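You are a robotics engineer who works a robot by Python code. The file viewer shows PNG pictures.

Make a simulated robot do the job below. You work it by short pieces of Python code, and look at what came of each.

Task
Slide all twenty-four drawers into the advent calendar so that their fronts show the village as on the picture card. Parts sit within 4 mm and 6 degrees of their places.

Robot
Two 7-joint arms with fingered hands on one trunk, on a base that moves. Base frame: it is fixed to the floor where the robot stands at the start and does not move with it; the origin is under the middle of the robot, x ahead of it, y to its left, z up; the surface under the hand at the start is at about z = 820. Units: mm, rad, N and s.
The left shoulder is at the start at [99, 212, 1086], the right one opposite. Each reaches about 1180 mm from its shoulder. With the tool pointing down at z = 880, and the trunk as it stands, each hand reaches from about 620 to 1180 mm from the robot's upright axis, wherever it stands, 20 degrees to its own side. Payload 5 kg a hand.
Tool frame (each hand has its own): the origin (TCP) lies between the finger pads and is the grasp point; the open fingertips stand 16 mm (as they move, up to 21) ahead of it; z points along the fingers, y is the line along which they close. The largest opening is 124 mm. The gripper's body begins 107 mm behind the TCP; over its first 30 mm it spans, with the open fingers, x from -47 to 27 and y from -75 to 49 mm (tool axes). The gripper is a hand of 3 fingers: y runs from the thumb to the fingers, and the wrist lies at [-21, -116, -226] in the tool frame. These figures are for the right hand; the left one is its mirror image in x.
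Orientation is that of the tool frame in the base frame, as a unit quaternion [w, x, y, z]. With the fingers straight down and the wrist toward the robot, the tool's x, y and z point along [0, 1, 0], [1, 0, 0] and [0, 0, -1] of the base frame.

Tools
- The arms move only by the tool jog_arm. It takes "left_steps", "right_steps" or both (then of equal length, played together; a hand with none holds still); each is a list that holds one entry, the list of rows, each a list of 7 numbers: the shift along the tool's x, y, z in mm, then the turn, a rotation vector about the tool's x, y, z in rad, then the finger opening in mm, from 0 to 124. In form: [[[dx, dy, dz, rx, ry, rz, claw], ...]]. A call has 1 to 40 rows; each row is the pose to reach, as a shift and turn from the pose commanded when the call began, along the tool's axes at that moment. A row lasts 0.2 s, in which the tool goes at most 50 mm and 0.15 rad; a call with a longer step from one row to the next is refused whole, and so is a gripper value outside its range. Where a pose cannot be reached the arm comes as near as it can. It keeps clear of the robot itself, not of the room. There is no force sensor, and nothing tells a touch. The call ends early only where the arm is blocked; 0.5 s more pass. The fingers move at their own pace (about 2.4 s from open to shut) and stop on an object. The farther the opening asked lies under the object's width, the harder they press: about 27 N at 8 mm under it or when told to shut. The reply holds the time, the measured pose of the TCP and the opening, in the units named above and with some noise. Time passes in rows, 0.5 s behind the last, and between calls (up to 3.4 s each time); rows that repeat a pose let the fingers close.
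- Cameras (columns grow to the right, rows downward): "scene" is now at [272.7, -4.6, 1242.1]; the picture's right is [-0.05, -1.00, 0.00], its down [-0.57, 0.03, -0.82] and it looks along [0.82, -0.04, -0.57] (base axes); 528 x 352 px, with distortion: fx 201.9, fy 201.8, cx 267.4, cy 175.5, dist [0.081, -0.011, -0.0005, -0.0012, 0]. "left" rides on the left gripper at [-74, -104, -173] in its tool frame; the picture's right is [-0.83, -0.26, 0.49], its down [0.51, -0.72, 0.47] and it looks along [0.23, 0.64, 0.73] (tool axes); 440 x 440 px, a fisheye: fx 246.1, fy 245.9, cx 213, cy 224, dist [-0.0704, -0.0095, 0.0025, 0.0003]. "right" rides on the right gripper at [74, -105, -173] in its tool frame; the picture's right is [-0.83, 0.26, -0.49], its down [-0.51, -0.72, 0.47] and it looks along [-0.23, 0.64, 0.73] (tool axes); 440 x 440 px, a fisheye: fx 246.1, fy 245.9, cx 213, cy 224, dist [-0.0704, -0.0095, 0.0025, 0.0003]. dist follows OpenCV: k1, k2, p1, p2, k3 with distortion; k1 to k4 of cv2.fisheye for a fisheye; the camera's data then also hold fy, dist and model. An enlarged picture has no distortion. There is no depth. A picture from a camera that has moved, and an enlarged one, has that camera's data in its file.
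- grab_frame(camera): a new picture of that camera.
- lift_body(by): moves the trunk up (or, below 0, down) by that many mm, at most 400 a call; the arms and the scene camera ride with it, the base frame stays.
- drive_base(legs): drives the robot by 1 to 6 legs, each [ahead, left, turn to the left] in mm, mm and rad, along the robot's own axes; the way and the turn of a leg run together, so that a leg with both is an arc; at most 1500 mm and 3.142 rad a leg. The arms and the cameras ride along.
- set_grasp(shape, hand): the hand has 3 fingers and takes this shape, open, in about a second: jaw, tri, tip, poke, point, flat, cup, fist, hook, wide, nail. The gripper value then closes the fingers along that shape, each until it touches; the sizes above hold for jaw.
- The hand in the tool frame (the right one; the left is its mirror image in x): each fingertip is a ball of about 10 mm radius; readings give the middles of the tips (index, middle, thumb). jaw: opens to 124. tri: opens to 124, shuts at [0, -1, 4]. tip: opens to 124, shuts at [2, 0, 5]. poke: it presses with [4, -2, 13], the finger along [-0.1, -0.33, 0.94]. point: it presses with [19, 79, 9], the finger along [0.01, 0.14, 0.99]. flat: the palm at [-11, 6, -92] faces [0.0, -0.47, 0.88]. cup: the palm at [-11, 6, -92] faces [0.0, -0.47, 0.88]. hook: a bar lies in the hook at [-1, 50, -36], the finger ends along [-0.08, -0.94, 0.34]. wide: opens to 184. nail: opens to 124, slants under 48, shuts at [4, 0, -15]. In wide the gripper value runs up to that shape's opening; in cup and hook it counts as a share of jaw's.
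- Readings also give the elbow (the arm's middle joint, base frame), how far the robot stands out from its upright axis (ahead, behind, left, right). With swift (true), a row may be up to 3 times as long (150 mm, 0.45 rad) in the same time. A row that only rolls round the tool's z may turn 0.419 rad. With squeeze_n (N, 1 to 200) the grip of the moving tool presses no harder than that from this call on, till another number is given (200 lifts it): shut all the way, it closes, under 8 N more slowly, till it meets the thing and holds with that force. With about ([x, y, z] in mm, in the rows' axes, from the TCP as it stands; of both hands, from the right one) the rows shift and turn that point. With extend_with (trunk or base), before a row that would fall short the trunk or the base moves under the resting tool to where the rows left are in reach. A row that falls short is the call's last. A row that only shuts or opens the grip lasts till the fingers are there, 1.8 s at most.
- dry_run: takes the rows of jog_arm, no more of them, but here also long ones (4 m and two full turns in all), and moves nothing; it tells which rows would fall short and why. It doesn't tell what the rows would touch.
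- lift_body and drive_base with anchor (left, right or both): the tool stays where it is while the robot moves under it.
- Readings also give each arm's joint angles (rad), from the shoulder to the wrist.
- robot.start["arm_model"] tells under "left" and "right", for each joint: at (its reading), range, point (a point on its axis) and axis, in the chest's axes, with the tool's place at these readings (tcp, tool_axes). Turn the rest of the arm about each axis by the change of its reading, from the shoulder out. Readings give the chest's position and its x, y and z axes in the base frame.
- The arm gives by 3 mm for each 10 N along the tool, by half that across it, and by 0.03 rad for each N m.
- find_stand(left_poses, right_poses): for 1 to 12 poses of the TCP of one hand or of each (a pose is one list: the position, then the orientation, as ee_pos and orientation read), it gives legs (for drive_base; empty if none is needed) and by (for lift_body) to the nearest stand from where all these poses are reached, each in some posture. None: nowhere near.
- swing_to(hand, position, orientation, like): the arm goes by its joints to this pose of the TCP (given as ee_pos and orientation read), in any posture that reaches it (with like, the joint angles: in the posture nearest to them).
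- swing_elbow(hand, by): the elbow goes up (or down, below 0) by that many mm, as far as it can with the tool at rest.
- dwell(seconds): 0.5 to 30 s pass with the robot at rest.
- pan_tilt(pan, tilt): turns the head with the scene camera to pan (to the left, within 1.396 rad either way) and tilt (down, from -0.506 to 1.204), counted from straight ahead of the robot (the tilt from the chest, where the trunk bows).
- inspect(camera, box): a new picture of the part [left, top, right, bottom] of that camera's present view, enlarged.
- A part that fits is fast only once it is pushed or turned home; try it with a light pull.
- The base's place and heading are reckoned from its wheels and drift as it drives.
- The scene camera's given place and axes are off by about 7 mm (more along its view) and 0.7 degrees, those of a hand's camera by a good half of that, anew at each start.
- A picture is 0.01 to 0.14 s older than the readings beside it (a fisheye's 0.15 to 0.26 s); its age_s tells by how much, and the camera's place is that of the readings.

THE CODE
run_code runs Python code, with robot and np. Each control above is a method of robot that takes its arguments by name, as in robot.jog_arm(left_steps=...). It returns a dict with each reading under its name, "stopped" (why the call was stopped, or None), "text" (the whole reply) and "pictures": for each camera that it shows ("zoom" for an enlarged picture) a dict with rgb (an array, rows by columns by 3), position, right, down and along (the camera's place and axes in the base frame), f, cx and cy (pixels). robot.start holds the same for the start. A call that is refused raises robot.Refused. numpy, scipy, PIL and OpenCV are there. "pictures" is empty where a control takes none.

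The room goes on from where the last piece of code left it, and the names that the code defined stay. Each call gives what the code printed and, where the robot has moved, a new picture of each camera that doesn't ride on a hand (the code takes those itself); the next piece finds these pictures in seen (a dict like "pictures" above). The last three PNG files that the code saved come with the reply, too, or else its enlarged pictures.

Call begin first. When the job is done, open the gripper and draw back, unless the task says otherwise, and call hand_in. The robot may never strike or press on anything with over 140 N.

Request:
begin()

```text
The code runs in /workdir/runs/start0.
time: 0.0
left_ee_pos: [665.2, 240.7, 1202.2]
left_orientation: [0.0, 0.707, 0.707, 0.0]
left_finger_gap: 123.5
left_shape: jaw
left_fingertips: [[-8.7, 71.3, 4.2], [16.4, 71.8, 4.7], [-0.3, -71.3, 2.3]]
left_joint angles: [2.21, 0.848, -0.738, 1.977, 1.295, -2.011, 0.895]
left_elbow: [433.7, 555.1, 1114.4]
right_ee_pos: [629.1, -291.0, 1139.4]
right_orientation: [0.0, 0.707, 0.707, -0.001]
right_finger_gap: 123.6
right_shape: jaw
right_fingertips: [[9.5, 70.0, 4.2], [-16.2, 71.8, 4.6], [-0.1, -71.8, 2.4]]
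right_joint angles: [1.981, 0.984, -0.567, 2.131, -1.847, 1.979, -2.283]
right_elbow: [381.7, -599.2, 1054.3]
trunk travel left (down, up): [-275.0, 288.0]
robot x, y, heading: [-1.2, -4.0, -0.001]
stands out: [761.0, 297.0, 651.0, 696.0]
chest position: [83.4, 0.7, 1097.5]
chest axes: [[0.8074, 0.0, -0.59], [0.0, 1.0, 0.0], [0.59, 0.0, 0.8074]]
head pan, tilt: [-0.049, 0.604]
at 0 s; pictures: scene
```

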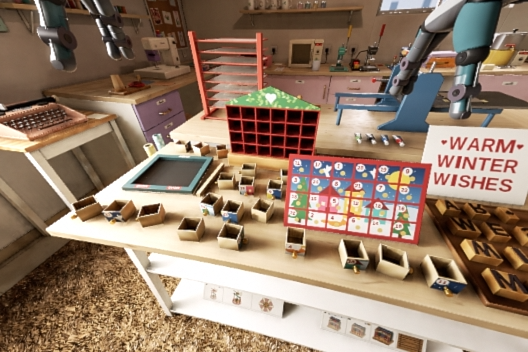

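```python
import cv2, json
from PIL import Image
print({k:v for k,v in robot.start.items() if k not in('pictures','text')})
p=robot.start['pictures']['scene']; print({k:v for k,v in p.items() if k!='rgb'})
r=robot.inspect(camera='scene',box=[280,145,440,255]); z=r['pictures']['zoom']; print(z['rgb'].shape,{k:v for k,v in z.items() if k!='rgb'})
r=robot.inspect(camera='scene',box=[170,75,340,190])
r=robot.inspect(camera='scene',box=[160,150,320,260])
```

```text
{'stopped': None, 'time': 0.0, 'left_ee_pos': [665.2, 240.7, 1202.2], 'left_orientation': [0.0, 0.707, 0.707, 0.0], 'left_finger_gap': 123.5, 'left_shape': 'jaw', 'left_fingertips': [[-8.7, 71.3, 4.2], [16.4, 71.8, 4.7], [-0.3, -71.3, 2.3]], 'left_joint angles': [2.21, 0.848, -0.738, 1.977, 1.295, -2.011, 0.895], 'left_elbow': [433.7, 555.1, 1114.4], 'right_ee_pos': [629.1, -291.0, 1139.4], 'right_orientation': [0.0, 0.707, 0.707, -0.001], 'right_finger_gap': 123.6, 'right_shape': 'jaw', 'right_fingertips': [[9.5, 70.0, 4.2], [-16.2, 71.8, 4.6], [-0.1, -71.8, 2.4]], 'right_joint angles': [1.981, 0.984, -0.567, 2.131, -1.847, 1.979, -2.283], 'right_elbow': [381.7, -599.2, 1054.3], 'trunk travel left (down, up)': [-275.0, 288.0], 'robot x, y, heading': [-1.2, -4.0, -0.001], 'stands out': [761.0, 297.0, 651.0, 696.0], 'chest position': [83.4, 0.7, 1097.5], 'chest axes': [[0.8074, 0.0, -0.59], [0.0, 1.0, 0.0], [0.59, 0.0, 0.8074]], 'head pan, tilt': [-0.049, 0.604], 'arm_model': {'left': {'at': [2.20924, 0.84823, -0.73897, 1.97728, 1.29556, -2.0101, 0.89448], 'range': [[-1.15192, 2.96706], [-0.40143, 2.56563], [-2.56563, 2.56563], [0.03491, 2.51327], [-2.86234, 2.86234], [-2.00713, 2.00713], [-3.00197, 3.00197]], 'point': [[20.0, 127.9, 0.0], [20.0, 211.7, 0.0], [96.2, 319.4, 56.6], [272.8, 554.6, 220.7], [255.6, 473.2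, 340.5], [182.9, 261.3, 540.4], [235.6, 261.3, 524.5]], 'axis': [[0.0, -1.0, 0.0], [-0.596, 0.0, 0.803], [-0.5311, -0.7501, -0.3942], [0.8466, -0.4889, -0.2104], [0.242, 0.7057, -0.6658], [-0.226, -0.6263, -0.7461], [-0.9569, -0.0005, 0.2903]], 'slides': [False, False, False, False, False, False, False], 'tcp': [409.4, 240.1, 426.5], 'tool_axes': [[-0.0006, 1.0, -0.0004], [0.8078, 0.0008, 0.5895], [0.5895, 0.0, -0.8078]]}, 'right': {'at': [1.9813, 0.98419, -0.56793, 2.13175, -1.84569, 1.97955, -2.28219], 'range': [[-1.15192, 2.96706], [-0.40143, 2.56563], [-2.56563, 2.56563], [0.03491, 2.51327], [-2.86234, 2.86234], [-2.00713, 2.00713], [-3.00197, 3.00197]], 'point': [[20.0, -128.0, 0.0], [20.0, -211.7, 0.0], [92.8, -331.3, 31.7], [265.5, -599.5, 139.9], [253.1, -520.9, 262.0], [190.9, -312.1, 468.7], [243.6, -312.1, 452.8]], 'axis': [[0.0, -1.0, 0.0], [0.3991, 0.0, -0.9169], [0.5076, -0.8328, 0.2209], [-0.8584, -0.4667, 0.213], [-0.2071, 0.6952, 0.6884], [-0.2187, 0.6529, -0.7252], [0.9573, -0.0004, -0.289]], 'slides': [False, False, False, False, False, False, False], 'tcp': [417.5, -290.9, 355.1], 'tool_axes': [[0.0004, 1.0, -0.0001], [0.807, -0.0002, 0.5906], [0.5906, -0.0003, -0.807]]}}}
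{'position': array([ 272.7,   -4.6, 1242.1]), 'right': array([-0.0484, -0.9988,  0.    ]), 'down': array([-0.5676,  0.0275, -0.8228]), 'along': array([ 0.8219, -0.0398, -0.5683]), 'f': 201.9, 'cx': 267.4, 'cy': 175.5, 'fy': 201.8, 'dist': array([ 0.081 , -0.011 , -0.0005, -0.0012,  0.    ]), 'model': 'radial', 'age_s': 0.056}
(354, 528, 3) {'position': array([ 272.7,   -4.6, 1242.1]), 'right': array([-0.0484, -0.9988,  0.    ]), 'down': array([-0.5676,  0.0275, -0.8228]), 'along': array([ 0.8219, -0.0398, -0.5683]), 'f': 655.7, 'cx': -24.1, 'cy': 98.7, 'age_s': 0.056}
at 0 s; pictures: 002_zoom.png, 003_zoom.png, 004_zoom.png
```

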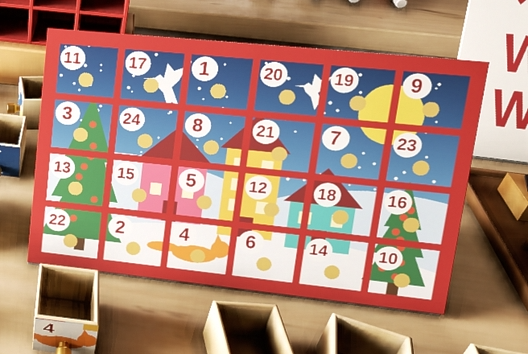

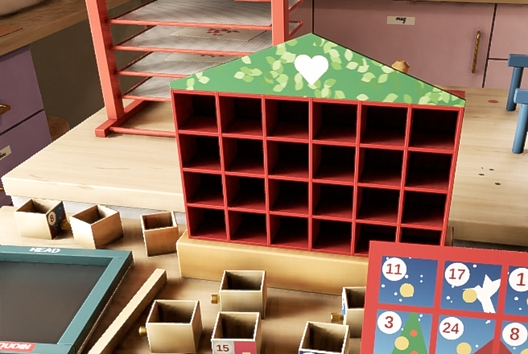

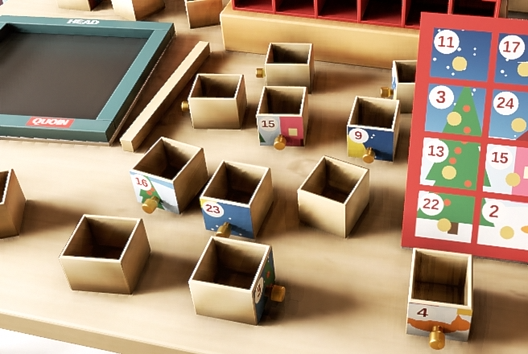

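```python
import time
def save(name,rgb,s=1):
    im=Image.fromarray(np.ascontiguousarray(rgb).astype(np.uint8))
    if s!=1: im=im.resize((int(im.width*s),int(im.height*s)),Image.LANCZOS)
    im.save(name)
L=robot.grab_frame(camera='left'); R=robot.grab_frame(camera='right')
print(L['text'])
print({k:v for k,v in L['pictures']['left'].items() if k!='rgb'})
save('l.png',L['pictures']['left']['rgb'],2); save('r.png',R['pictures']['right']['rgb'],2)
save('s.png',robot.start['pictures']['scene']['rgb'],2.5)
```

```text
taken
{'position': array([ 559.7,  166.5, 1375.8]), 'right': array([-0.2609, -0.8307, -0.4918]), 'down': array([-0.7224,  0.5059, -0.4714]), 'along': array([ 0.6404,  0.2322, -0.732 ]), 'f': 246.1, 'cx': 213.0, 'cy': 224.0, 'fy': 245.9, 'dist': array([-0.0704, -0.0095,  0.0025,  0.0003]), 'model': 'fisheye', 'age_s': 0.196}
at 0 s; pictures: l.png, r.png, s.png
```

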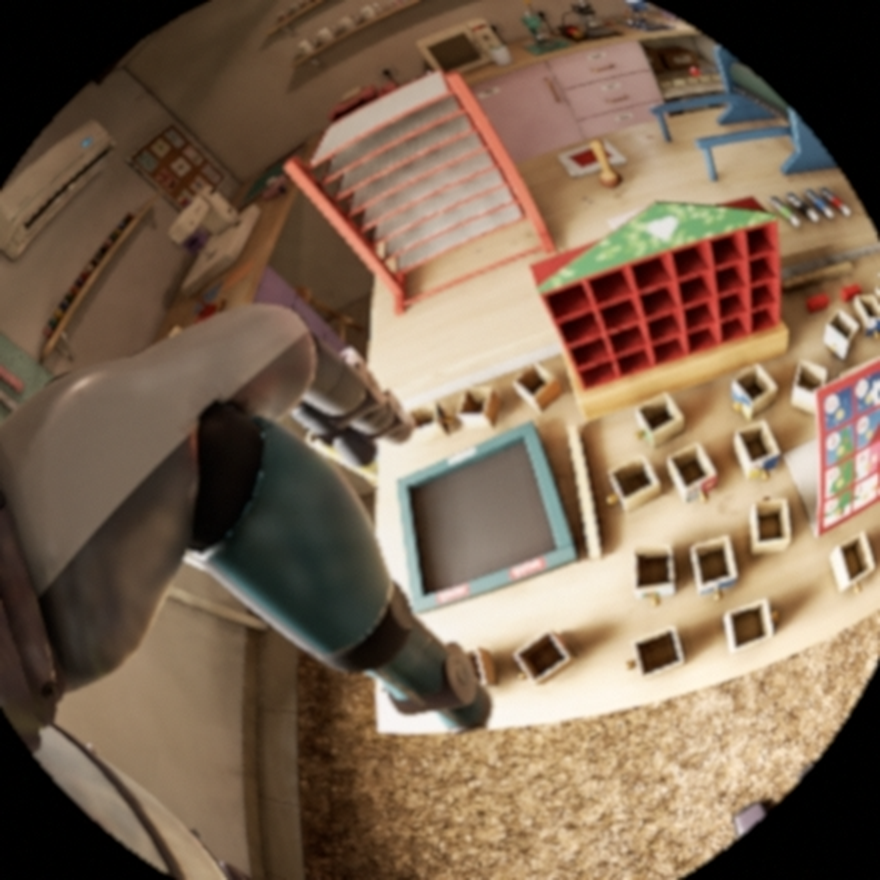

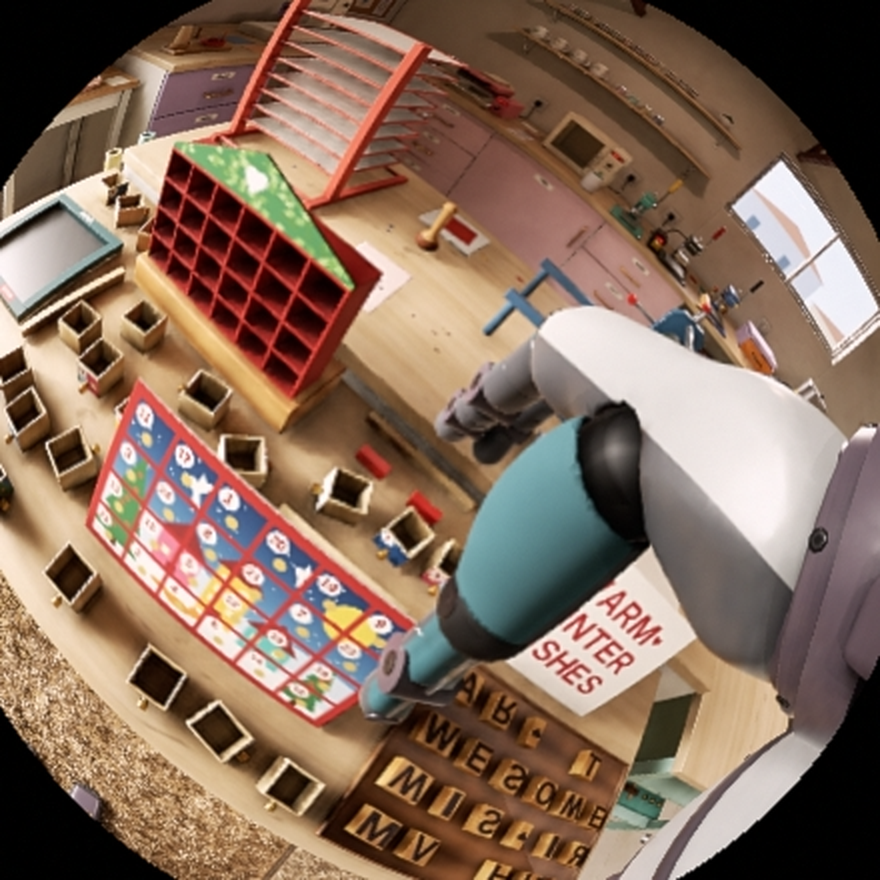

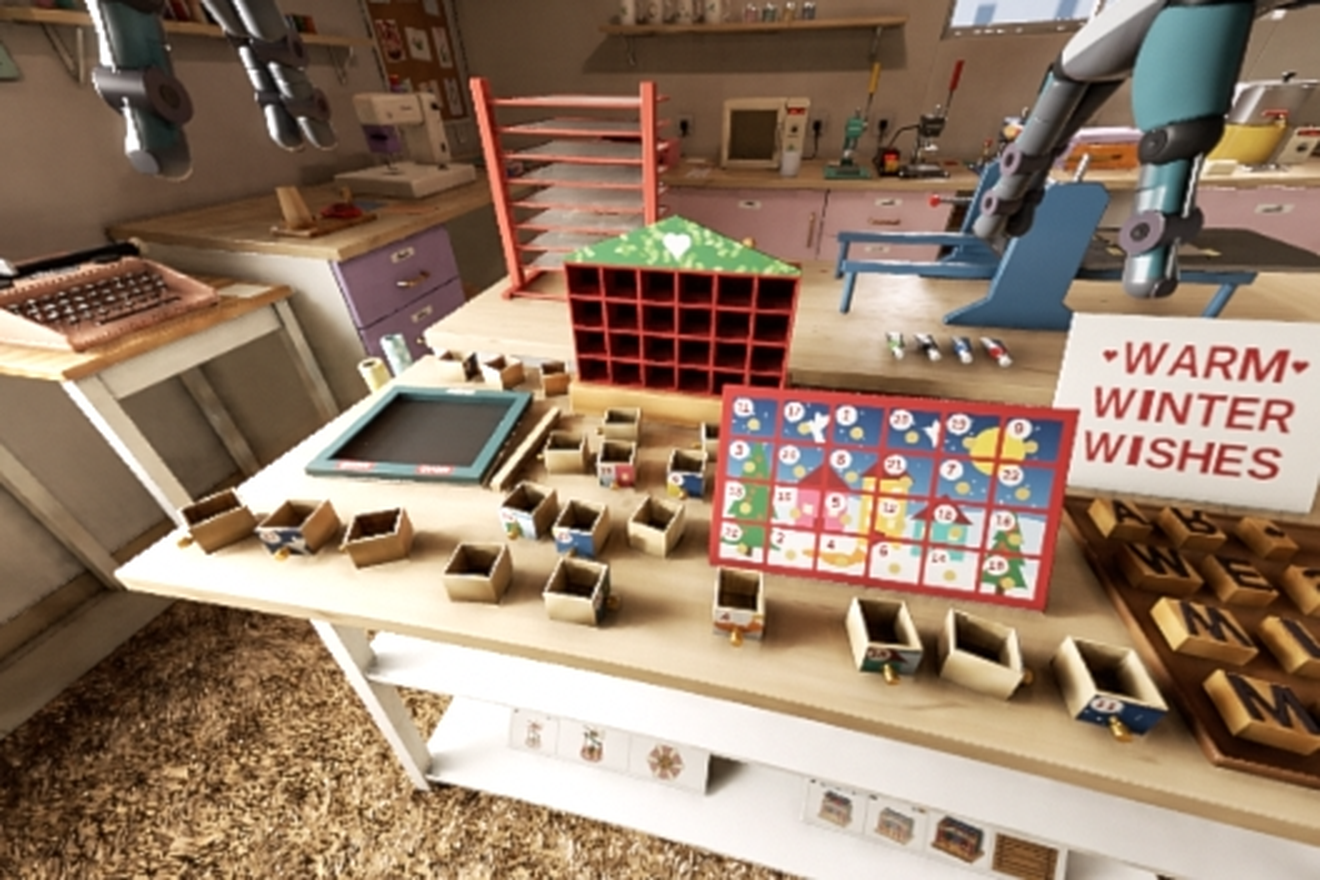

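```python
lib = r'''
import numpy as np, cv2, time
from PIL import Image, ImageDraw
from scipy.spatial.transform import Rotation as Rot
from scipy.optimize import least_squares
def save(name,rgb,s=1):
    im=Image.fromarray(np.ascontiguousarray(rgb).astype(np.uint8))
    if s!=1: im=im.resize((int(im.width*s),int(im.height*s)),Image.LANCZOS)
    im.save(name)
def camR(p):
    M=np.array([p['right'],p['down'],p['along']],float).T
    u,s,vt=np.linalg.svd(M); return u@vt
def proj(p,X):
    X=np.asarray(X,float); sh=X.shape[:-1]; X=X.reshape(-1,3)
    c=(X-np.array(p['position']))@camR(p)
    f=p['f']; fy=p.get('fy',f); m=p.get('model')
    if m=='fisheye':
        r=np.hypot(c[:,0],c[:,1]); th=np.arctan2(r,c[:,2]); k=p['dist']
        td=th*(1+k[0]*th**2+k[1]*th**4+k[2]*th**6+k[3]*th**8)
        s=td/np.maximum(r,1e-9); x=c[:,0]*s; y=c[:,1]*s
    else:
        z=np.where(c[:,2]>1e-3,c[:,2],1e-3)
        x=c[:,0]/z; y=c[:,1]/z
        if m=='radial':
            k1,k2,p1,p2,k3=p['dist']; r2=x*x+y*y; r2c=np.minimum(r2,4); g=1+k1*r2c+k2*r2c**2+k3*r2c**3
            x,y=x*g+2*p1*x*y+p2*(r2+2*x*x), y*g+p1*(r2+2*y*y)+2*p2*x*y
    return np.stack([f*x+p['cx'],fy*y+p['cy']],-1).reshape(sh+(2,))
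def ray(p,uv):
    uv=np.asarray(uv,float); sh=uv.shape[:-1]; uv=uv.reshape(-1,2)
    f=p['f']; fy=p.get('fy',f); m=p.get('model')
    x=(uv[:,0]-p['cx'])/f; y=(uv[:,1]-p['cy'])/fy
    if m=='fisheye':
        td=np.hypot(x,y); th=td.copy(); k=p['dist']
        for i in range(30): th=td/(1+k[0]*th**2+k[1]*th**4+k[2]*th**6+k[3]*th**8)
        s=np.sin(th)/np.maximum(td,1e-9); c=np.stack([x*s,y*s,np.cos(th)],-1)
    else:
        if m=='radial':
            k1,k2,p1,p2,k3=p['dist']; x0,y0=x.copy(),y.copy()
            for i in range(30):
                r2=x*x+y*y; g=1+k1*r2+k2*r2**2+k3*r2**3
                x,y=(x0-2*p1*x*y-p2*(r2+2*x*x))/g,(y0-p1*(r2+2*y*y)-2*p2*x*y)/g
        c=np.stack([x,y,np.ones_like(x)],-1); c/=np.linalg.norm(c,axis=1,keepdims=True)
    return (c@camR(p).T).reshape(sh+(3,))
def onz(p,uv,z):
    d=ray(p,uv); o=np.array(p['position'],float)
    return o+d*((z-o[2])/d[...,2:3])
def onplane(p,uv,P0,n):
    d=ray(p,uv); o=np.array(p['position'],float); n=np.asarray(n,float)
    return o+d*(((np.asarray(P0)-o)@n)/(d@n))[...,None]
def tri(obs):
    A=np.zeros((3,3)); b=np.zeros(3); L=[]
    for p,uv in obs:
        d=ray(p,uv); o=np.array(p['position'],float); M=np.eye(3)-np.outer(d,d); A+=M; b+=M@o; L.append((M,o))
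    X=np.linalg.solve(A,b); return X,[round(float(np.linalg.norm(M@(X-o))),1) for M,o in L]
def ortho(p,x0,x1,y0,y1,z,s=1.0):
    xs=np.arange(x1,x0,-1/s); ys=np.arange(y1,y0,-1/s)
    G=np.stack(np.broadcast_arrays(xs[:,None],ys[None,:],z),-1)
    uv=proj(p,G).astype(np.float32)
    return cv2.remap(p['rgb'],uv[...,0],uv[...,1],cv2.INTER_CUBIC)
def grid(im,x0,x1,y0,y1,s,step=100):
    im=im.copy()
    for x in range(int(np.ceil(x0/step)*step),int(x1),step):
        r=int((x1-x)*s); cv2.line(im,(0,r),(im.shape[1],r),(0,255,255),1); cv2.putText(im,str(x),(2,r-2),0,0.45,(0,0,255),1)
    for y in range(int(np.ceil(y0/step)*step),int(y1),step):
        c=int((y1-y)*s); cv2.line(im,(c,0),(c,im.shape[0]),(0,255,255),1); cv2.putText(im,str(y),(c+2,12),0,0.45,(0,0,255),1)
    return im
def mosaic(cam,box,nx,ny,F=None):
    l,t,r,b=box; tiles=[]; w=(r-l)/nx; h=(b-t)/ny
    W,H=(528,352) if cam=='scene' else (440,440)
    for j in range(ny):
        for i in range(nx):
            m=0.08
            bx=[max(0,l+(i-m)*w),max(0,t+(j-m)*h),min(W,l+(i+1+m)*w),min(H,t+(j+1+m)*h)]
            tiles.append(robot.inspect(camera=cam,box=[int(round(v)) for v in bx])['pictures']['zoom'])
    return tiles
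def stitch(tiles,F=None):
    p0=tiles[len(tiles)//2]
    if F is None: F=np.median([t['f'] for t in tiles])
    q=dict(position=p0['position'],right=p0['right'],down=p0['down'],along=p0['along'],f=F,cx=0,cy=0)
    C=[]
    for t in tiles:
        h,w=t['rgb'].shape[:2]; C.append(proj(q,np.array(q['position'])+1000*ray(t,[[0,0],[w,0],[w,h],[0,h]])))
    C=np.concatenate(C); lo=C.min(0); hi=C.max(0); q['cx']=-lo[0]; q['cy']=-lo[1]
    W,H=(hi-lo).astype(int)
    U=np.stack(np.meshgrid(np.arange(W),np.arange(H)),-1); D=np.array(q['position'])+1000*ray(q,U)
    acc=np.zeros((H,W,3)); ws=np.zeros((H,W))+1e-9
    for t in tiles:
        h,w=t['rgb'].shape[:2]; uv=proj(t,D).astype(np.float32)
        wt=np.clip(np.minimum(np.minimum(uv[...,0],w-1-uv[...,0]),np.minimum(uv[...,1],h-1-uv[...,1])),0,30)
        acc+=cv2.remap(t['rgb'],uv[...,0],uv[...,1],cv2.INTER_CUBIC)*wt[...,None]; ws+=wt
    q['rgb']=np.clip(acc/ws[...,None],0,255).astype(np.uint8); return q
'''
open('lib.py','w').write(lib); exec(lib)
t=time.time()
T=mosaic('scene',[60,80,480,310],4,3); print(time.time()-t)
S0=stitch(T,800); print(S0['rgb'].shape)
save('a.png',S0['rgb'])
o=ortho(S0,400,1150,-500,850,860,1.1); save('b.png',grid(o,400,1150,-500,850,1.1))
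```

```text
9.601984977722168
(933, 1690, 3)
at 0 s; pictures: a.png, b.png
```

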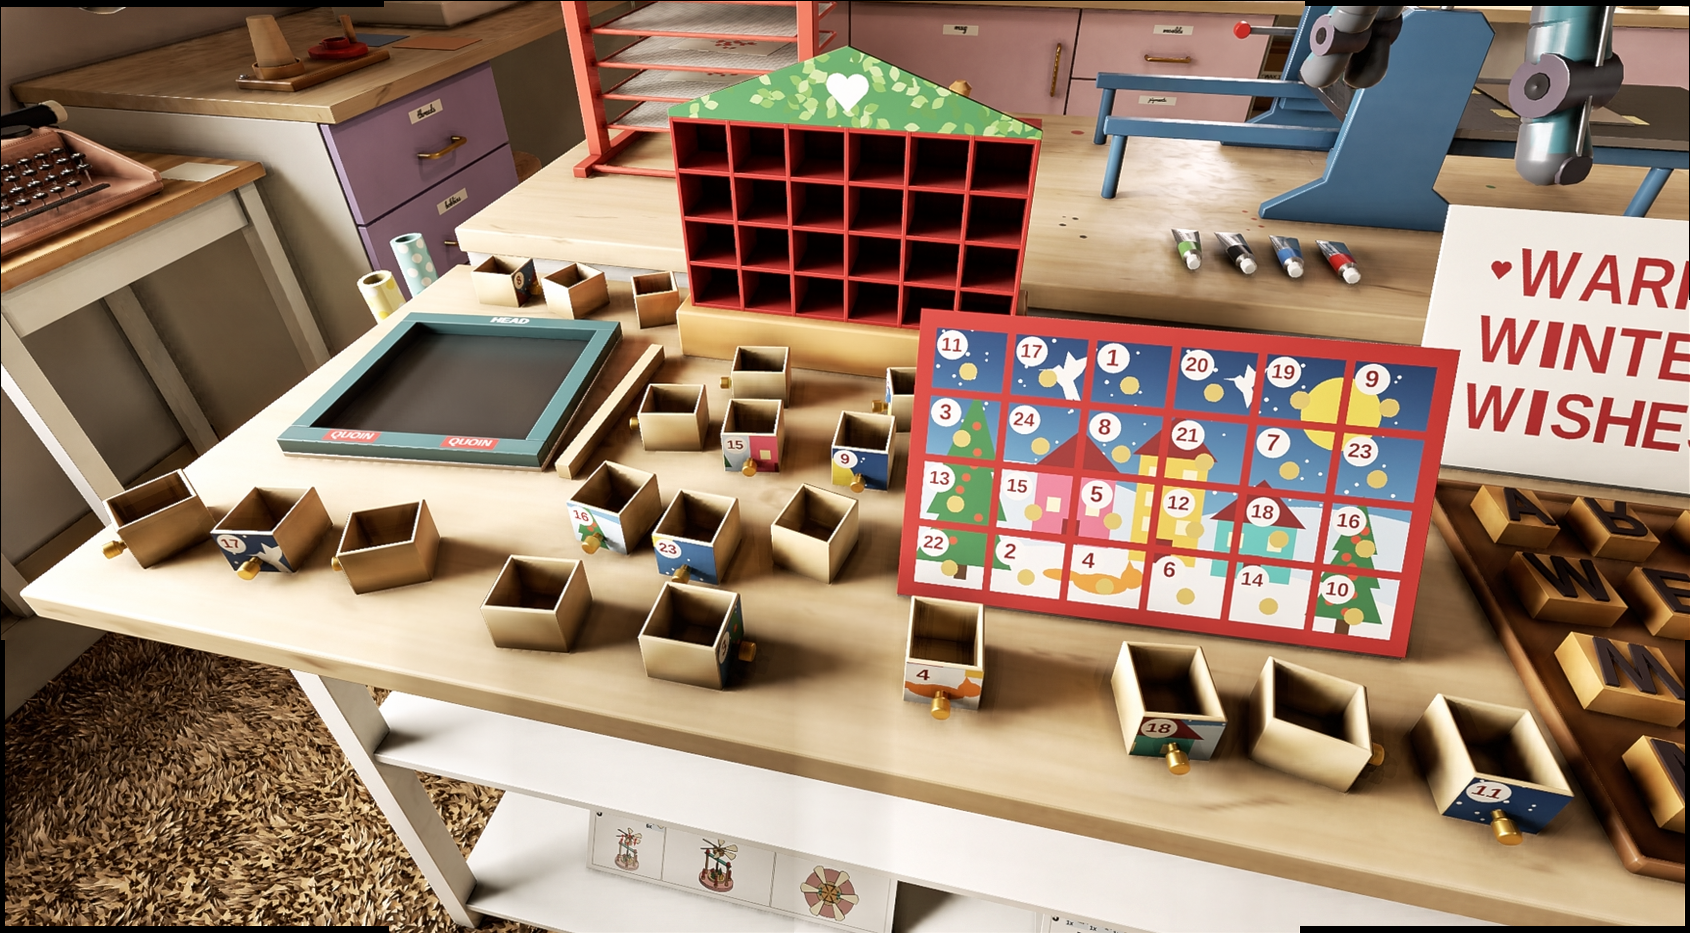

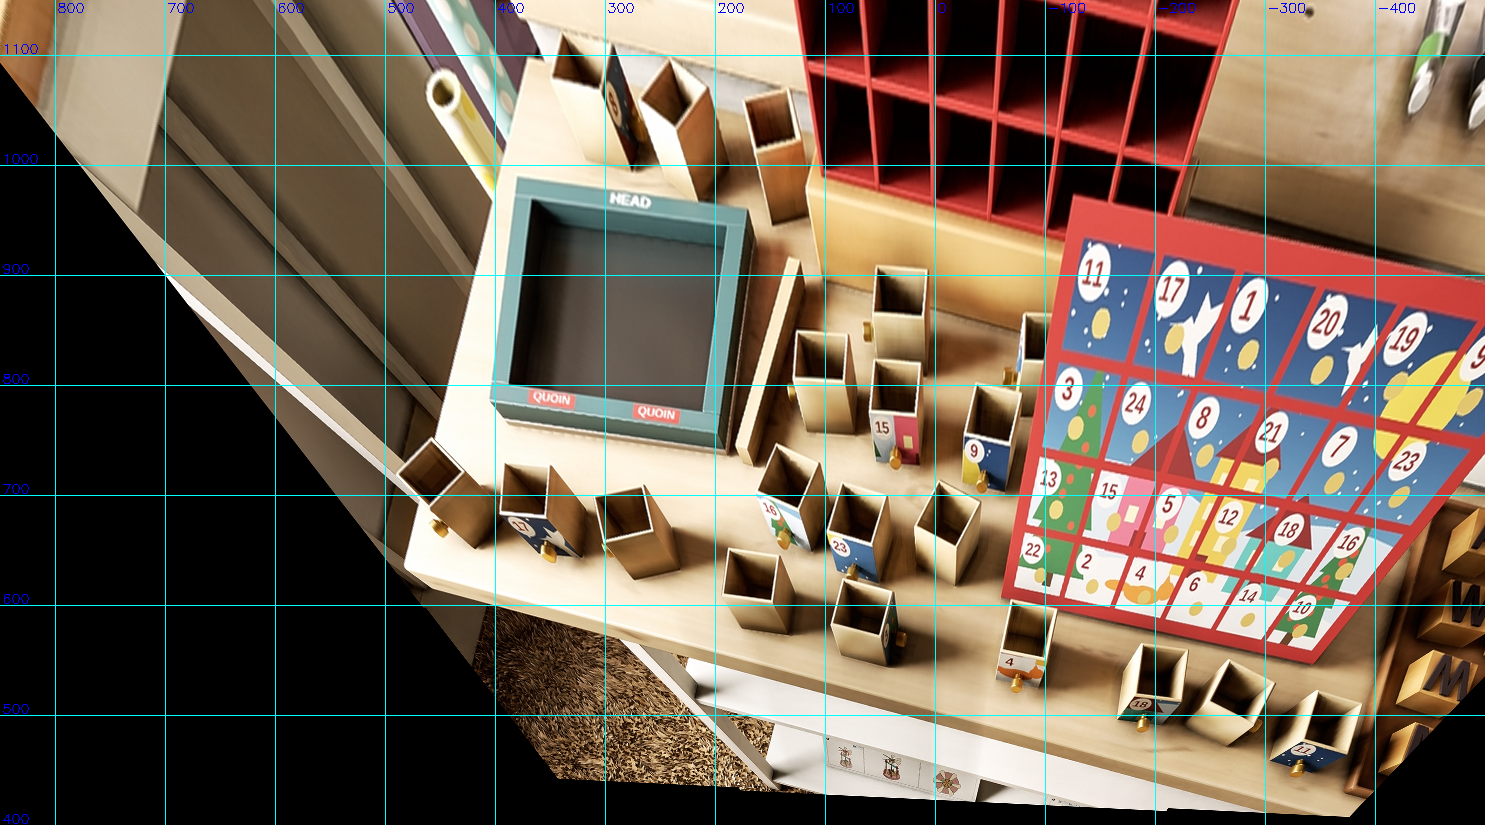

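```python
lib2 = r'''
def q2R(q): return Rot.from_quat([q[1],q[2],q[3],q[0]]).as_matrix()
def R2q(R):
    q=Rot.from_matrix(R).as_quat(); q=np.array([q[3],q[0],q[1],q[2]]); return (q if q[0]>=0 else -q).tolist()
def Rz(a): return Rot.from_euler('z',a,degrees=True).as_matrix()
def Ry(a): return Rot.from_euler('y',a,degrees=True).as_matrix()
def Rx(a): return Rot.from_euler('x',a,degrees=True).as_matrix()
def rv(R): return Rot.from_matrix(R).as_rotvec()
def vr(v): return Rot.from_rotvec(v).as_matrix()
DOWN=np.array([[0,1,0],[1,0,0],[0,0,-1.]]).T
def pose(r,h): return np.array(r[h+'_ee_pos'],float),q2R(r[h+'_orientation'])
AM=robot.start['arm_model']
def fk(h,q,r=None):
    m=AM[h]; R=np.eye(3); t=np.zeros(3); pts=[]
    for i in range(7):
        a=np.array(m['axis'][i]); a=a/np.linalg.norm(a); p=np.array(m['point'][i])
        pts.append(R@p+t)
        Ri=vr(a*(q[i]-m['at'][i])); t=t+R@(p-Ri@p); R=R@Ri
    P=R@np.array(m['tcp'])+t; Rt=R@np.array(m['tool_axes']).T; pts=np.array(pts)
    if r is not None:
        C=np.array(r['chest axes']).T; c=np.array(r['chest position'])
        return C@P+c,C@Rt,pts@C.T+c
    return P,Rt,pts
np.set_printoptions(precision=2,suppress=True,linewidth=160)
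'''
open('lib2.py','w').write(lib2); exec(lib2)
rs=[robot.dwell(seconds=0.5) for i in range(8)]
for h in('left','right'):
    P=np.array([r[h+'_ee_pos'] for r in rs]); print(P.mean(0),P.std(0)); print([r[h+'_orientation'] for r in rs][:4]); print(np.std([r[h+'_joint angles'] for r in rs],0)*1000)
    print(fk(h,rs[-1][h+'_joint angles'],rs[-1]))
print(rs[-1]['text'])
print(robot.dry_run(right_steps=[[[0,0,200,0,0,0,100]]])['text'])
```

```text
[ 665.15  240.71 1202.2 ] [0.05 0.03 0.  ]
[[0.0, 0.707, 0.707, 0.0], [0.0, 0.707, 0.707, 0.0], [0.0, 0.707, 0.707, 0.0], [0.0, 0.707, 0.707, 0.0]]
[0. 0. 0. 0. 0. 0. 0.]
(array([ 665.48,  241.02, 1201.12]), array([[-0.,  1.,  0.],
       [ 1.,  0., -0.],
       [-0.,  0., -1.]]), array([[  99.55,  128.6 , 1085.7 ],
       [  99.55,  212.4 , 1085.7 ],
       [ 194.49,  320.08, 1086.51],
       [ 433.91,  555.24, 1115.02],
       [ 490.56,  473.92, 1222.04],
       [ 549.51,  262.18, 1426.58],
       [ 582.73,  262.2 , 1382.68]]))
[ 629.1  -291.01 1139.41] [0.   0.03 0.03]
[[0.0, 0.707, 0.707, 0.0], [0.0, 0.707, 0.707, -0.001], [0.0, 0.707, 0.707, -0.001], [0.0, 0.707, 0.707, -0.001]]
[0. 0. 0. 0. 0. 0. 0.]
(array([ 630.45, -290.46, 1138.27]), array([[ 0.,  1.,  0.],
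       [ 1., -0.,  0.],
       [ 0.,  0., -1.]]), array([[  99.55, -127.3 , 1085.7 ],
       [  99.55, -211.  , 1085.7 ],
       [ 177.05, -330.58, 1068.31],
       [ 380.35, -598.76, 1053.73],
       [ 442.4 , -520.29, 1159.72],
       [ 514.2 , -311.72, 1363.51],
       [ 547.43, -311.71, 1319.63]]))
time: 4.1
left_ee_pos: [665.1, 240.7, 1202.2]
left_orientation: [0.0, 0.707, 0.707, 0.0]
left_finger_gap: 123.5
left_shape: jaw
left_fingertips: [[-8.7, 71.3, 4.2], [16.4, 71.8, 4.7], [-0.3, -71.3, 2.3]]
left_joint angles: [2.21, 0.848, -0.738, 1.977, 1.295, -2.011, 0.895]
left_elbow: [433.7, 555.1, 1114.4]
right_ee_pos: [629.1, -291.0, 1139.4]
right_orientation: [0.0, 0.707, 0.707, -0.001]
right_finger_gap: 123.6
right_shape: jaw
right_fingertips: [[9.5, 70.0, 4.2], [-16.2, 71.8, 4.6], [-0.1, -71.8, 2.4]]
right_joint angles: [1.981, 0.984, -0.567, 2.131, -1.847, 1.979, -2.283]
right_elbow: [381.7, -599.2, 1054.3]
trunk travel left (down, up): [-275.0, 288.0]
robot x, y, heading: [-1.2, -4.0, -0.001]
stands out: [761.0, 297.0, 651.0, 696.0]
chest position: [83.4, 0.7, 1097.5]
chest axes: [[0.8074, 0.0, -0.59], [0.0, 1.0, 0.0], [0.59, 0.0, 0.8074]]
head pan, tilt: [-0.049, 0.604]
every row is in reach
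right fingertips at the last pose, as now bent (base frame): [[701.0, -282.0, 935.0], [702.0, -307.0, 934.0], [558.0, -291.0, 936.0]]
at 4 s; pictures: scene
```

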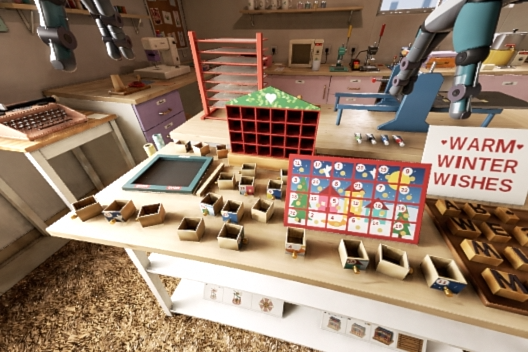

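```python
TL=mosaic('left',[190,80,440,380],3,3); L0=stitch(TL,700); save('a.png',L0['rgb']); print(L0['rgb'].shape)
TR=mosaic('right',[0,60,250,420],3,4); R0=stitch(TR,560); save('b.png',R0['rgb']); print(R0['rgb'].shape)
print([ (t['f'],t['along']) for t in TL])
```

```text
(3002, 1665, 3)
(2401, 1412, 3)
[(704.5, array([ 0.64,  0.23, -0.73])), (547.9, array([ 0.64,  0.23, -0.73])), (222.9, array([ 0.64,  0.23, -0.73])), (881.7, array([ 0.64,  0.23, -0.73])), (757.8, array([ 0.64,  0.23, -0.73])), (429.1, array([ 0.64,  0.23, -0.73])), (658.8, array([ 0.64,  0.23, -0.73])), (497.0, array([ 0.64,  0.23, -0.73])), (229.7, array([ 0.64,  0.23, -0.73]))]
at 4 s; pictures: none, as the robot has not moved
```

```python
lib3 = r'''
def vcam(pos,target,F,W,H,up=(0,0,1)):
    pos=np.array(pos,float); a=np.array(target,float)-pos; a/=np.linalg.norm(a)
    r=np.cross(a,up); r/=np.linalg.norm(r); d=np.cross(a,r)
    return dict(position=pos,right=r,down=d,along=a,f=F,cx=(W-1)/2,cy=(H-1)/2,W=W,H=H)
def render(tiles,q):
    W,H=q['W'],q['H']
    U=np.stack(np.meshgrid(np.arange(W),np.arange(H)),-1); D=1000*ray(q,U)
    acc=np.zeros((H,W,3)); ws=np.zeros((H,W))+1e-9
    for t in tiles:
        h,w=t['rgb'].shape[:2]; uv=proj(t,D+np.array(t['position'])).astype(np.float32)
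        wt=np.clip(np.minimum(np.minimum(uv[...,0],w-1-uv[...,0]),np.minimum(uv[...,1],h-1-uv[...,1])),0,30)
        uv[wt<=0]=-10
        acc+=cv2.remap(t['rgb'],uv[...,0],uv[...,1],cv2.INTER_CUBIC)*wt[...,None]; ws+=wt
    q=dict(q); q['rgb']=np.clip(acc/ws[...,None],0,255).astype(np.uint8); return q
def view(tiles,target,F,W,H,up=(0,0,1)):
    return render(tiles,vcam(tiles[0]['position'],target,F,W,H,up))
'''
open('lib3.py','w').write(lib3); exec(lib3)
L0=view(TL,[800,50,850],900,1300,1000); save('a.png',L0['rgb'])
R0=view(TR,[800,-100,880],800,1300,1000); save('b.png',R0['rgb'])
```

```text
at 4 s; pictures: a.png, b.png
```

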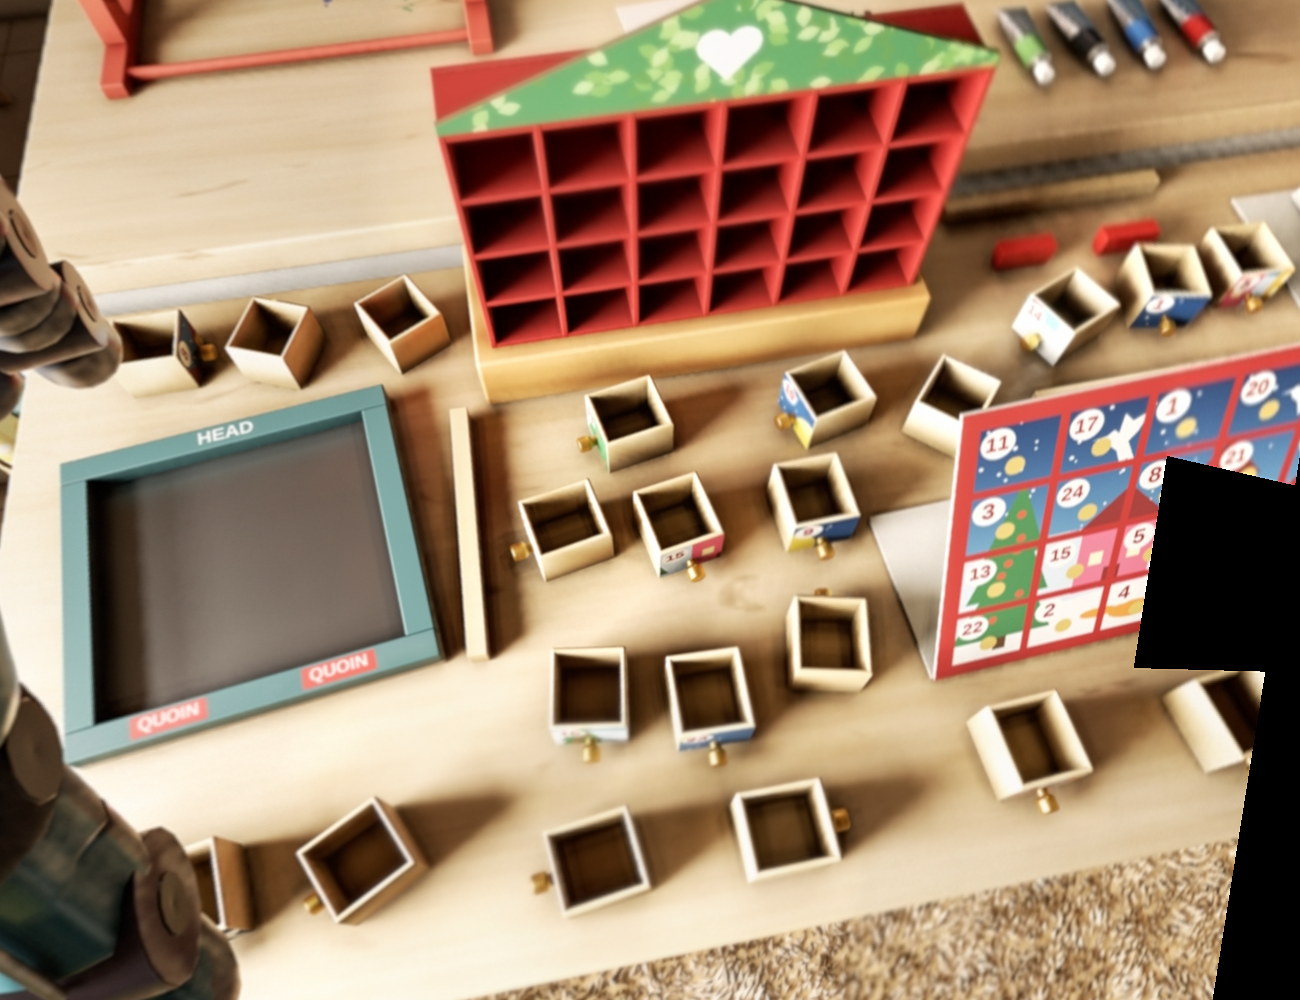

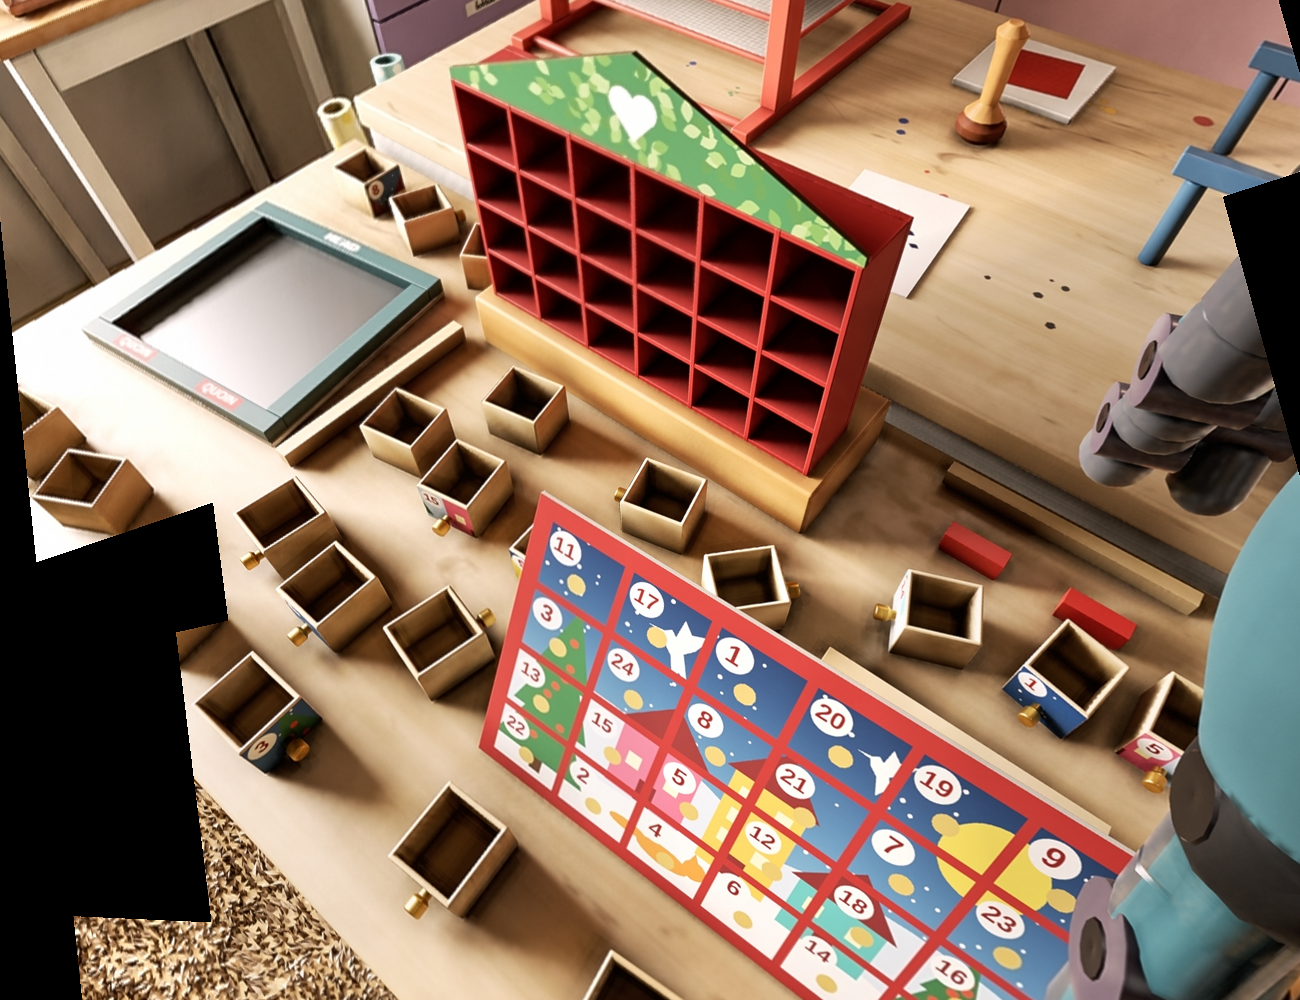

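```python
def T3(s=None,l=None,r=None):
    o=[(p,u) for p,u in((S0,s),(L0,l),(R0,r)) if u is not None]; X,e=tri(o); return X,e
for n,a in dict(TL=((670,118),(440,137),(452,80)),TR=((1042,139),(994,67),(864,268)),BL=((692,307),(492,346),(494,291)),BR=(None,(917,283),(807,473)),
  backTR=(None,(964,5),(912,217)),plinthBL=((682,354),(490,402),(487,342)),plinthBR=(None,(919,334),(801,528)),plinthTL=((677,310),(478,358),(475,297)),apex=((850,46),None,(634,53)),
  cardTL=((922,310),(962,413),(542,493)),cardBL=((897,595),(935,679),(479,747)),
  d4a=((911,597),(991,706),(449,783)),d4b=((984,604),(1055,690),(516,830)),d4c=((982,669),(1091,765),(458,901)),d4d=((906,662),(1025,785),(391,853)),d4bot=((979,708),None,(465,917)),
  d3a=((665,578),(731,797),(253,651)),d3b=((737,593),(820,779),(305,699)),d3c=((716,646),(841,858),(250,752)),d3d=((639,630),(750,879),(197,701))).items(): print(n,*T3(*a))
```

```text
TL [ 941.64   97.48 1051.9 ] [5.5, 3.0, 4.6]
TR [ 860.98 -187.4  1054.7 ] [5.9, 4.5, 3.8]
BL [940.98  98.01 879.58] [4.4, 4.3, 2.6]
BR [ 860.1  -188.67  879.34] [1.5, 1.5]
backTR [ 913.73 -202.54 1049.  ] [0.1, 0.1]
plinthBL [932.32 110.37 830.68] [6.5, 4.7, 5.8]
plinthBR [ 846.57 -195.66  833.81] [2.0, 2.0]
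plinthTL [932.85 110.44 879.9 ] [5.3, 3.4, 5.3]
apex [ 896.32  -48.76 1116.14] [4.2, 4.2]
cardTL [709.49 -80.64 998.23] [3.6, 3.0, 2.7]
cardBL [623.28 -61.64 834.56] [4.1, 5.3, 2.7]
d4a [592.72 -66.6  867.69] [3.7, 4.6, 3.2]
d4b [ 586.02 -109.44  864.06] [5.5, 7.2, 4.6]
d4c [543.22 -99.73 863.48] [3.9, 6.3, 4.0]
d4d [549.28 -57.84 866.09] [2.7, 4.7, 2.9]
d4bot [ 542.28 -101.92  834.1 ] [1.5, 1.5]
d3a [615.15  85.9  863.85] [6.7, 8.1, 4.5]
d3b [602.08  38.75 863.5 ] [5.6, 6.8, 4.7]
d3c [563.57  48.94 862.97] [6.0, 8.2, 5.4]
d3d [575.81  96.1  863.68] [7.0, 9.4, 5.0]
at 4 s; pictures: none, as the robot has not moved
```

```python
lib4 = r'''
ST={'r':None,'gap':{'left':124.,'right':124.}}
def upd(r):
    if 'left_ee_pos' in r: ST['r']=r
    return r
def cur(h): return pose(ST['r'],h)
class Stop(Exception): pass
def rows_for(h,wps,v=30,w=0.12,gap=None,start=None):
    P0,R0=start or cur(h); g=ST['gap'][h] if gap is None else gap
    rows=[]; Pa,Ra=P0,R0
    for wp in wps:
        Pb=np.array(wp[0],float); Rb=wp[1] if wp[1] is not None else Ra; vv=wp[2] if len(wp)>2 else v
        d=rv(Ra.T@Rb); n=max(1,int(np.ceil(max(np.linalg.norm(Pb-Pa)/vv,np.linalg.norm(d)/w))))
        for i in range(1,n+1):
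            rows.append((Pa+(Pb-Pa)*i/n,Ra@vr(d*i/n),g))
        Pa,Ra=Pb,Rb
    return rows
def rel(rows,P0,R0): return [[*map(float,R0.T@(P-P0)),*map(float,rv(R0.T@R)),float(g)] for P,R,g in rows]
def play(h,rows,check=True,**kw):
    P0,R0=cur(h)
    for i in range(0,len(rows),40):
        ch=rows[i:i+40]
        r=upd(robot.jog_arm(**{h+'_steps':[rel(ch,P0,R0)]},**kw)); ST['gap'][h]=ch[-1][2]
        P0,R0=ch[-1][0],ch[-1][1]
        P,R=cur(h); e=np.linalg.norm(P-P0); ea=np.linalg.norm(rv(R.T@R0))
        if r['stopped'] or (check and (e>8 or ea>0.05)):
            print('MOVE PROBLEM',h,r['stopped'],P-P0,ea); print(r['text'][:400])
            if check: raise Stop()
    return r
def path(h,wps,v=30,w=0.12,gap=None,**kw): return play(h,rows_for(h,wps,v,w,gap),**kw)
def goto(h,P,R=None,v=30,w=0.12,gap=None,fine=0,**kw):
    if R is None: R=cur(h)[1]
    r=path(h,[(P,R)],v,w,gap,**kw)
    for i in range(fine):
        Pm,Rm=cur(h)
        if np.linalg.norm(Pm-P)<0.25 and np.linalg.norm(rv(Rm.T@R))<0.003: break
        r=path(h,[(P,R)],v,w,gap,**kw)
    return r
def grip(h,g,n=1,**kw):
    r=upd(robot.jog_arm(**{h+'_steps':[[[0,0,0,0,0,0,float(g)]]*n]},**kw)); ST['gap'][h]=g; return r
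def dry(h,wps):
    P0,R0=cur(h); rows=[(np.array(P,float),R,ST['gap'][h]) for P,R in wps]
    return robot.dry_run(**{h+'_steps':[rel(rows,P0,R0)]})['text']
def stat(h):
    r=ST['r']; P,R=cur(h); print(h,P,'gap',r[h+'_finger_gap'],r[h+'_fingertips'],'q',np.array(r[h+'_joint angles']),'elb',r[h+'_elbow'])
def snap(cam,X,rad,maxz=True):
    # enlarged picture around the world point X, covering +-rad mm
    p=CAMP(cam); X=np.array(X,float); a=X-p['position']; d=np.linalg.norm(a); a/=d
    u=np.cross(a,[0.3,0.2,1.]); u/=np.linalg.norm(u); v=np.cross(a,u)
    t=np.linspace(0,2*np.pi,16,endpoint=False)
    uv=proj(p,X+rad*(np.outer(np.cos(t),u)+np.outer(np.sin(t),v)))
    W,H=(528,352) if cam=='scene' else (440,440)
    lo=np.maximum(uv.min(0),0); hi=np.minimum(uv.max(0),[W,H])
    return robot.inspect(camera=cam,box=[int(lo[0]),int(lo[1]),int(np.ceil(hi[0])),int(np.ceil(hi[1]))])['pictures']['zoom']
def CAMP(cam): return robot.grab_frame(camera=cam)['pictures'][cam]
'''
open('lib4.py','w').write(lib4); exec(lib4)
upd(robot.dwell(seconds=0.5))
RA=Rz(77)@DOWN
print(dry('right',[([650,-150,1120],DOWN),([680,-30,1080],RA)]))
```

```text
right hand would fall short: row 2 (row 2: joint 7 at its end (1 is at the shoulder); short by 26.0 mm and 0.279 rad; another posture of the arm reaches the last pose; with extend_with the robot looks for a place from which the rows are in reach)
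right fingertips at the last pose, as now bent (base frame): [[688.0, 41.0, 1076.0], [712.0, 37.0, 1075.0], [664.0, -100.0, 1077.0]]
at 5 s; pictures: scene
```

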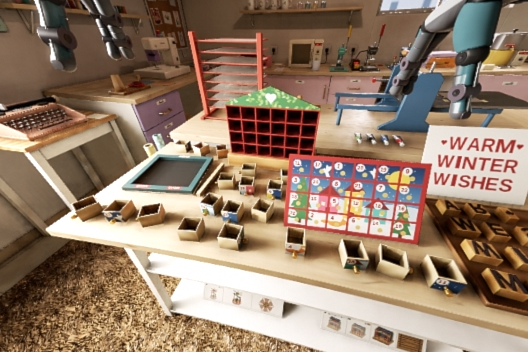

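```python
lib5 = r'''
_A={}
for _h in('left','right'):
    m=AM[_h]; a=np.array(m['axis']); _A[_h]=dict(a=a/np.linalg.norm(a,axis=1,keepdims=True),p=np.array(m['point']),at=np.array(m['at']),lo=np.array(m['range'])[:,0],hi=np.array(m['range'])[:,1],tcp=np.array(m['tcp']),T=np.array(m['tool_axes']).T)
def _rod(a,t):
    K=np.array([[0,-a[2],a[1]],[a[2],0,-a[0]],[-a[1],a[0],0]]); return np.eye(3)+np.sin(t)*K+(1-np.cos(t))*K@K
def fkj(h,q):
    m=_A[h]; R=np.eye(3); t=np.zeros(3); pts=np.zeros((7,3)); ax=np.zeros((7,3))
    for i in range(7):
        pts[i]=R@m['p'][i]+t; ax[i]=R@m['a'][i]
        Ri=_rod(m['a'][i],q[i]-m['at'][i]); t=t+R@(m['p'][i]-Ri@m['p'][i]); R=R@Ri
    P=R@m['tcp']+t; J=np.vstack([np.cross(ax,P-pts).T/300,ax.T])
    return P,R@m['T'],J,pts
def chest(r=None):
    r=r or ST['r']; return np.array(r['chest position'],float),np.array(r['chest axes'],float).T
def ik(h,P,R,q0,ch=None,it=60,center=0.3):
    c,C=ch or chest(); Pc=C.T@(np.array(P,float)-c); Rc=C.T@R; m=_A[h]; q=np.array(q0,float)
    for k in range(it):
        p,r,J,pts=fkj(h,q); E=Rc@r.T; w=cv2.Rodrigues(E)[0].ravel(); e=np.r_[(Pc-p)/300,w]
        Ji=J.T@np.linalg.inv(J@J.T+1e-4*np.eye(6)); dq=Ji@e
        if k<it-12:
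            g=np.exp(-(q-m['lo'])/0.25)-np.exp(-(m['hi']-q)/0.25); dq+=center*(np.eye(7)-Ji@J)@g
        n=np.abs(dq).max()
        if n>0.35: dq*=0.35/n
        q=np.clip(q+dq,m['lo'],m['hi'])
    p,r,J,pts=fkj(h,q); e=np.linalg.norm(p-Pc)+300*np.linalg.norm(cv2.Rodrigues(Rc@r.T)[0])
    return q,e,float(np.minimum(q-m['lo'],m['hi']-q).min()),pts@C.T+c
def flip(q):
    q=np.array(q,float); q[4]+=np.pi*(1 if q[4]<0 else -1); q[5]*=-1; q[6]+=np.pi*(1 if q[6]<0 else -1); return q
def jq(h): return np.array(ST['r'][h+'_joint angles'])
'''
open('lib5.py','w').write(lib5); exec(lib5)
QL=jq('left'); QR=jq('right')
def slant(h,psi,tilt,alt=False):
    s=90 if h=='right' else -90
    if alt: s=-s
    return Rz(psi)@Ry(-tilt)@Rz(s)@DOWN
print(slant('right',0,30))
for h,q0 in(('right',QR),('right',flip(QR)),('left',QL),('left',flip(QL))):
    print(h,q0)
    for P in([700,0,860],[850,-20,860]):
        s=''
        for yaw in range(-180,180,30):
            q,e,mg,pts=ik(h,P,Rz(yaw)@DOWN,q0); s+=f' {yaw}:'+(f'{mg:.2f}' if e<2 else '--')
        print(P,s)
    for tilt in(25,45,70):
      s=''
      for P in([920,70,900],[920,70,1030],[850,-160,900],[850,-160,1030]):
        q,e,mg,pts=ik(h,P,slant(h,-16,tilt),q0); s+=(f' {mg:.2f} {q[4:]}' if e<2 else ' --')
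      print(' tilt',tilt,s)
```

```text
[[-0.87  0.    0.5 ]
 [ 0.    1.    0.  ]
 [-0.5   0.   -0.87]]
right [ 1.98  0.98 -0.57  2.13 -1.85  1.98 -2.28]
[700, 0, 860]  -180:0.29 -150:0.20 -120:0.20 -90:0.24 -60:0.29 -30:0.38 0:0.41 30:0.43 60:0.07 90:-- 120:-- 150:--
[850, -20, 860]  -180:0.06 -150:0.03 -120:0.11 -90:0.22 -60:0.33 -30:0.47 0:0.67 30:0.47 60:-- 90:-- 120:-- 150:--
 tilt 25  -- -- -- --
 tilt 45  0.24 [-2.3   0.49 -2.76] -- 0.12 [-2.38  0.36 -2.88] --
 tilt 70  -- 0.14 [-2.73  0.8  -2.75] -- 0.07 [-2.76  0.65 -2.93]
right [ 1.98  0.98 -0.57  2.13  1.29 -1.98  0.86]
[700, 0, 860]  -180:-- -150:-- -120:-- -90:0.11 -60:0.28 -30:0.36 0:0.41 30:0.43 60:0.54 90:0.71 120:0.58 150:0.40
[850, -20, 860]  -180:-- -150:-- -120:0.14 -90:0.23 -60:0.32 -30:0.43 0:0.58 30:0.75 60:0.79 90:0.66 120:0.44 150:0.20
 tilt 25  0.78 [ 1.16 -1.1  -0.44] 0.75 [ 1.28 -1.22 -0.45] 0.77 [ 1.31 -1.16 -0.61] 0.72 [ 1.44 -1.28 -0.59]
 tilt 45  0.83 [ 0.75 -1.01 -0.33] 0.80 [ 0.91 -1.13 -0.38] 0.57 [ 0.95 -0.98 -0.55] 0.61 [ 1.11 -1.14 -0.57]
 tilt 70  0.75 [ 0.17 -0.94 -0.17] 0.73 [ 0.39 -1.04 -0.28] 0.44 [ 0.32 -0.78 -0.35] 0.42 [ 0.59 -0.92 -0.48]
left [ 2.21  0.85 -0.74  1.98  1.29 -2.01  0.9 ]
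[700, 0, 860]  -180:-- -150:0.40 -120:0.58 -90:0.71 -60:0.55 -30:0.43 0:0.41 30:0.36 60:0.28 90:0.11 120:-- 150:--
[850, -20, 860]  -180:-- -150:0.20 -120:0.46 -90:0.69 -60:0.82 -30:0.77 0:0.59 30:0.43 60:0.32 90:0.21 120:0.11 150:--
 tilt 25  0.74 [ 1.73 -1.27 -1.36] 0.63 [ 1.81 -1.38 -1.3 ] 0.70 [ 1.55 -1.11 -0.99] 0.67 [ 1.65 -1.23 -0.95]
 tilt 45  0.98 [ 1.61 -0.96 -1.45] 0.89 [ 1.64 -1.11 -1.37] 0.81 [ 1.27 -0.84 -0.95] 0.78 [ 1.37 -0.99 -0.93]
 tilt 70  0.81 [ 1.74 -0.31 -1.73] 0.80 [ 1.6  -0.58 -1.54] 0.71 [ 0.63 -0.46 -0.6 ] 0.69 [ 0.9  -0.62 -0.77]
left [ 2.21  0.85 -0.74  1.98 -1.85  2.01 -2.25]
[700, 0, 860]  -180:0.29 -150:-- -120:-- -90:-- -60:0.07 -30:0.43 0:0.41 30:0.38 60:0.29 90:0.24 120:0.20 150:0.20
[850, -20, 860]  -180:0.03 -150:-- -120:-- -90:-- -60:-- -30:0.52 0:0.67 30:0.47 60:0.33 90:0.21 120:0.09 150:--
 tilt 25  -- -- -- --
 tilt 45  -- -- -- --
 tilt 70  -- -- -- 0.06 [-2.8   0.28 -2.91]
at 5 s; pictures: none, as the robot has not moved
```

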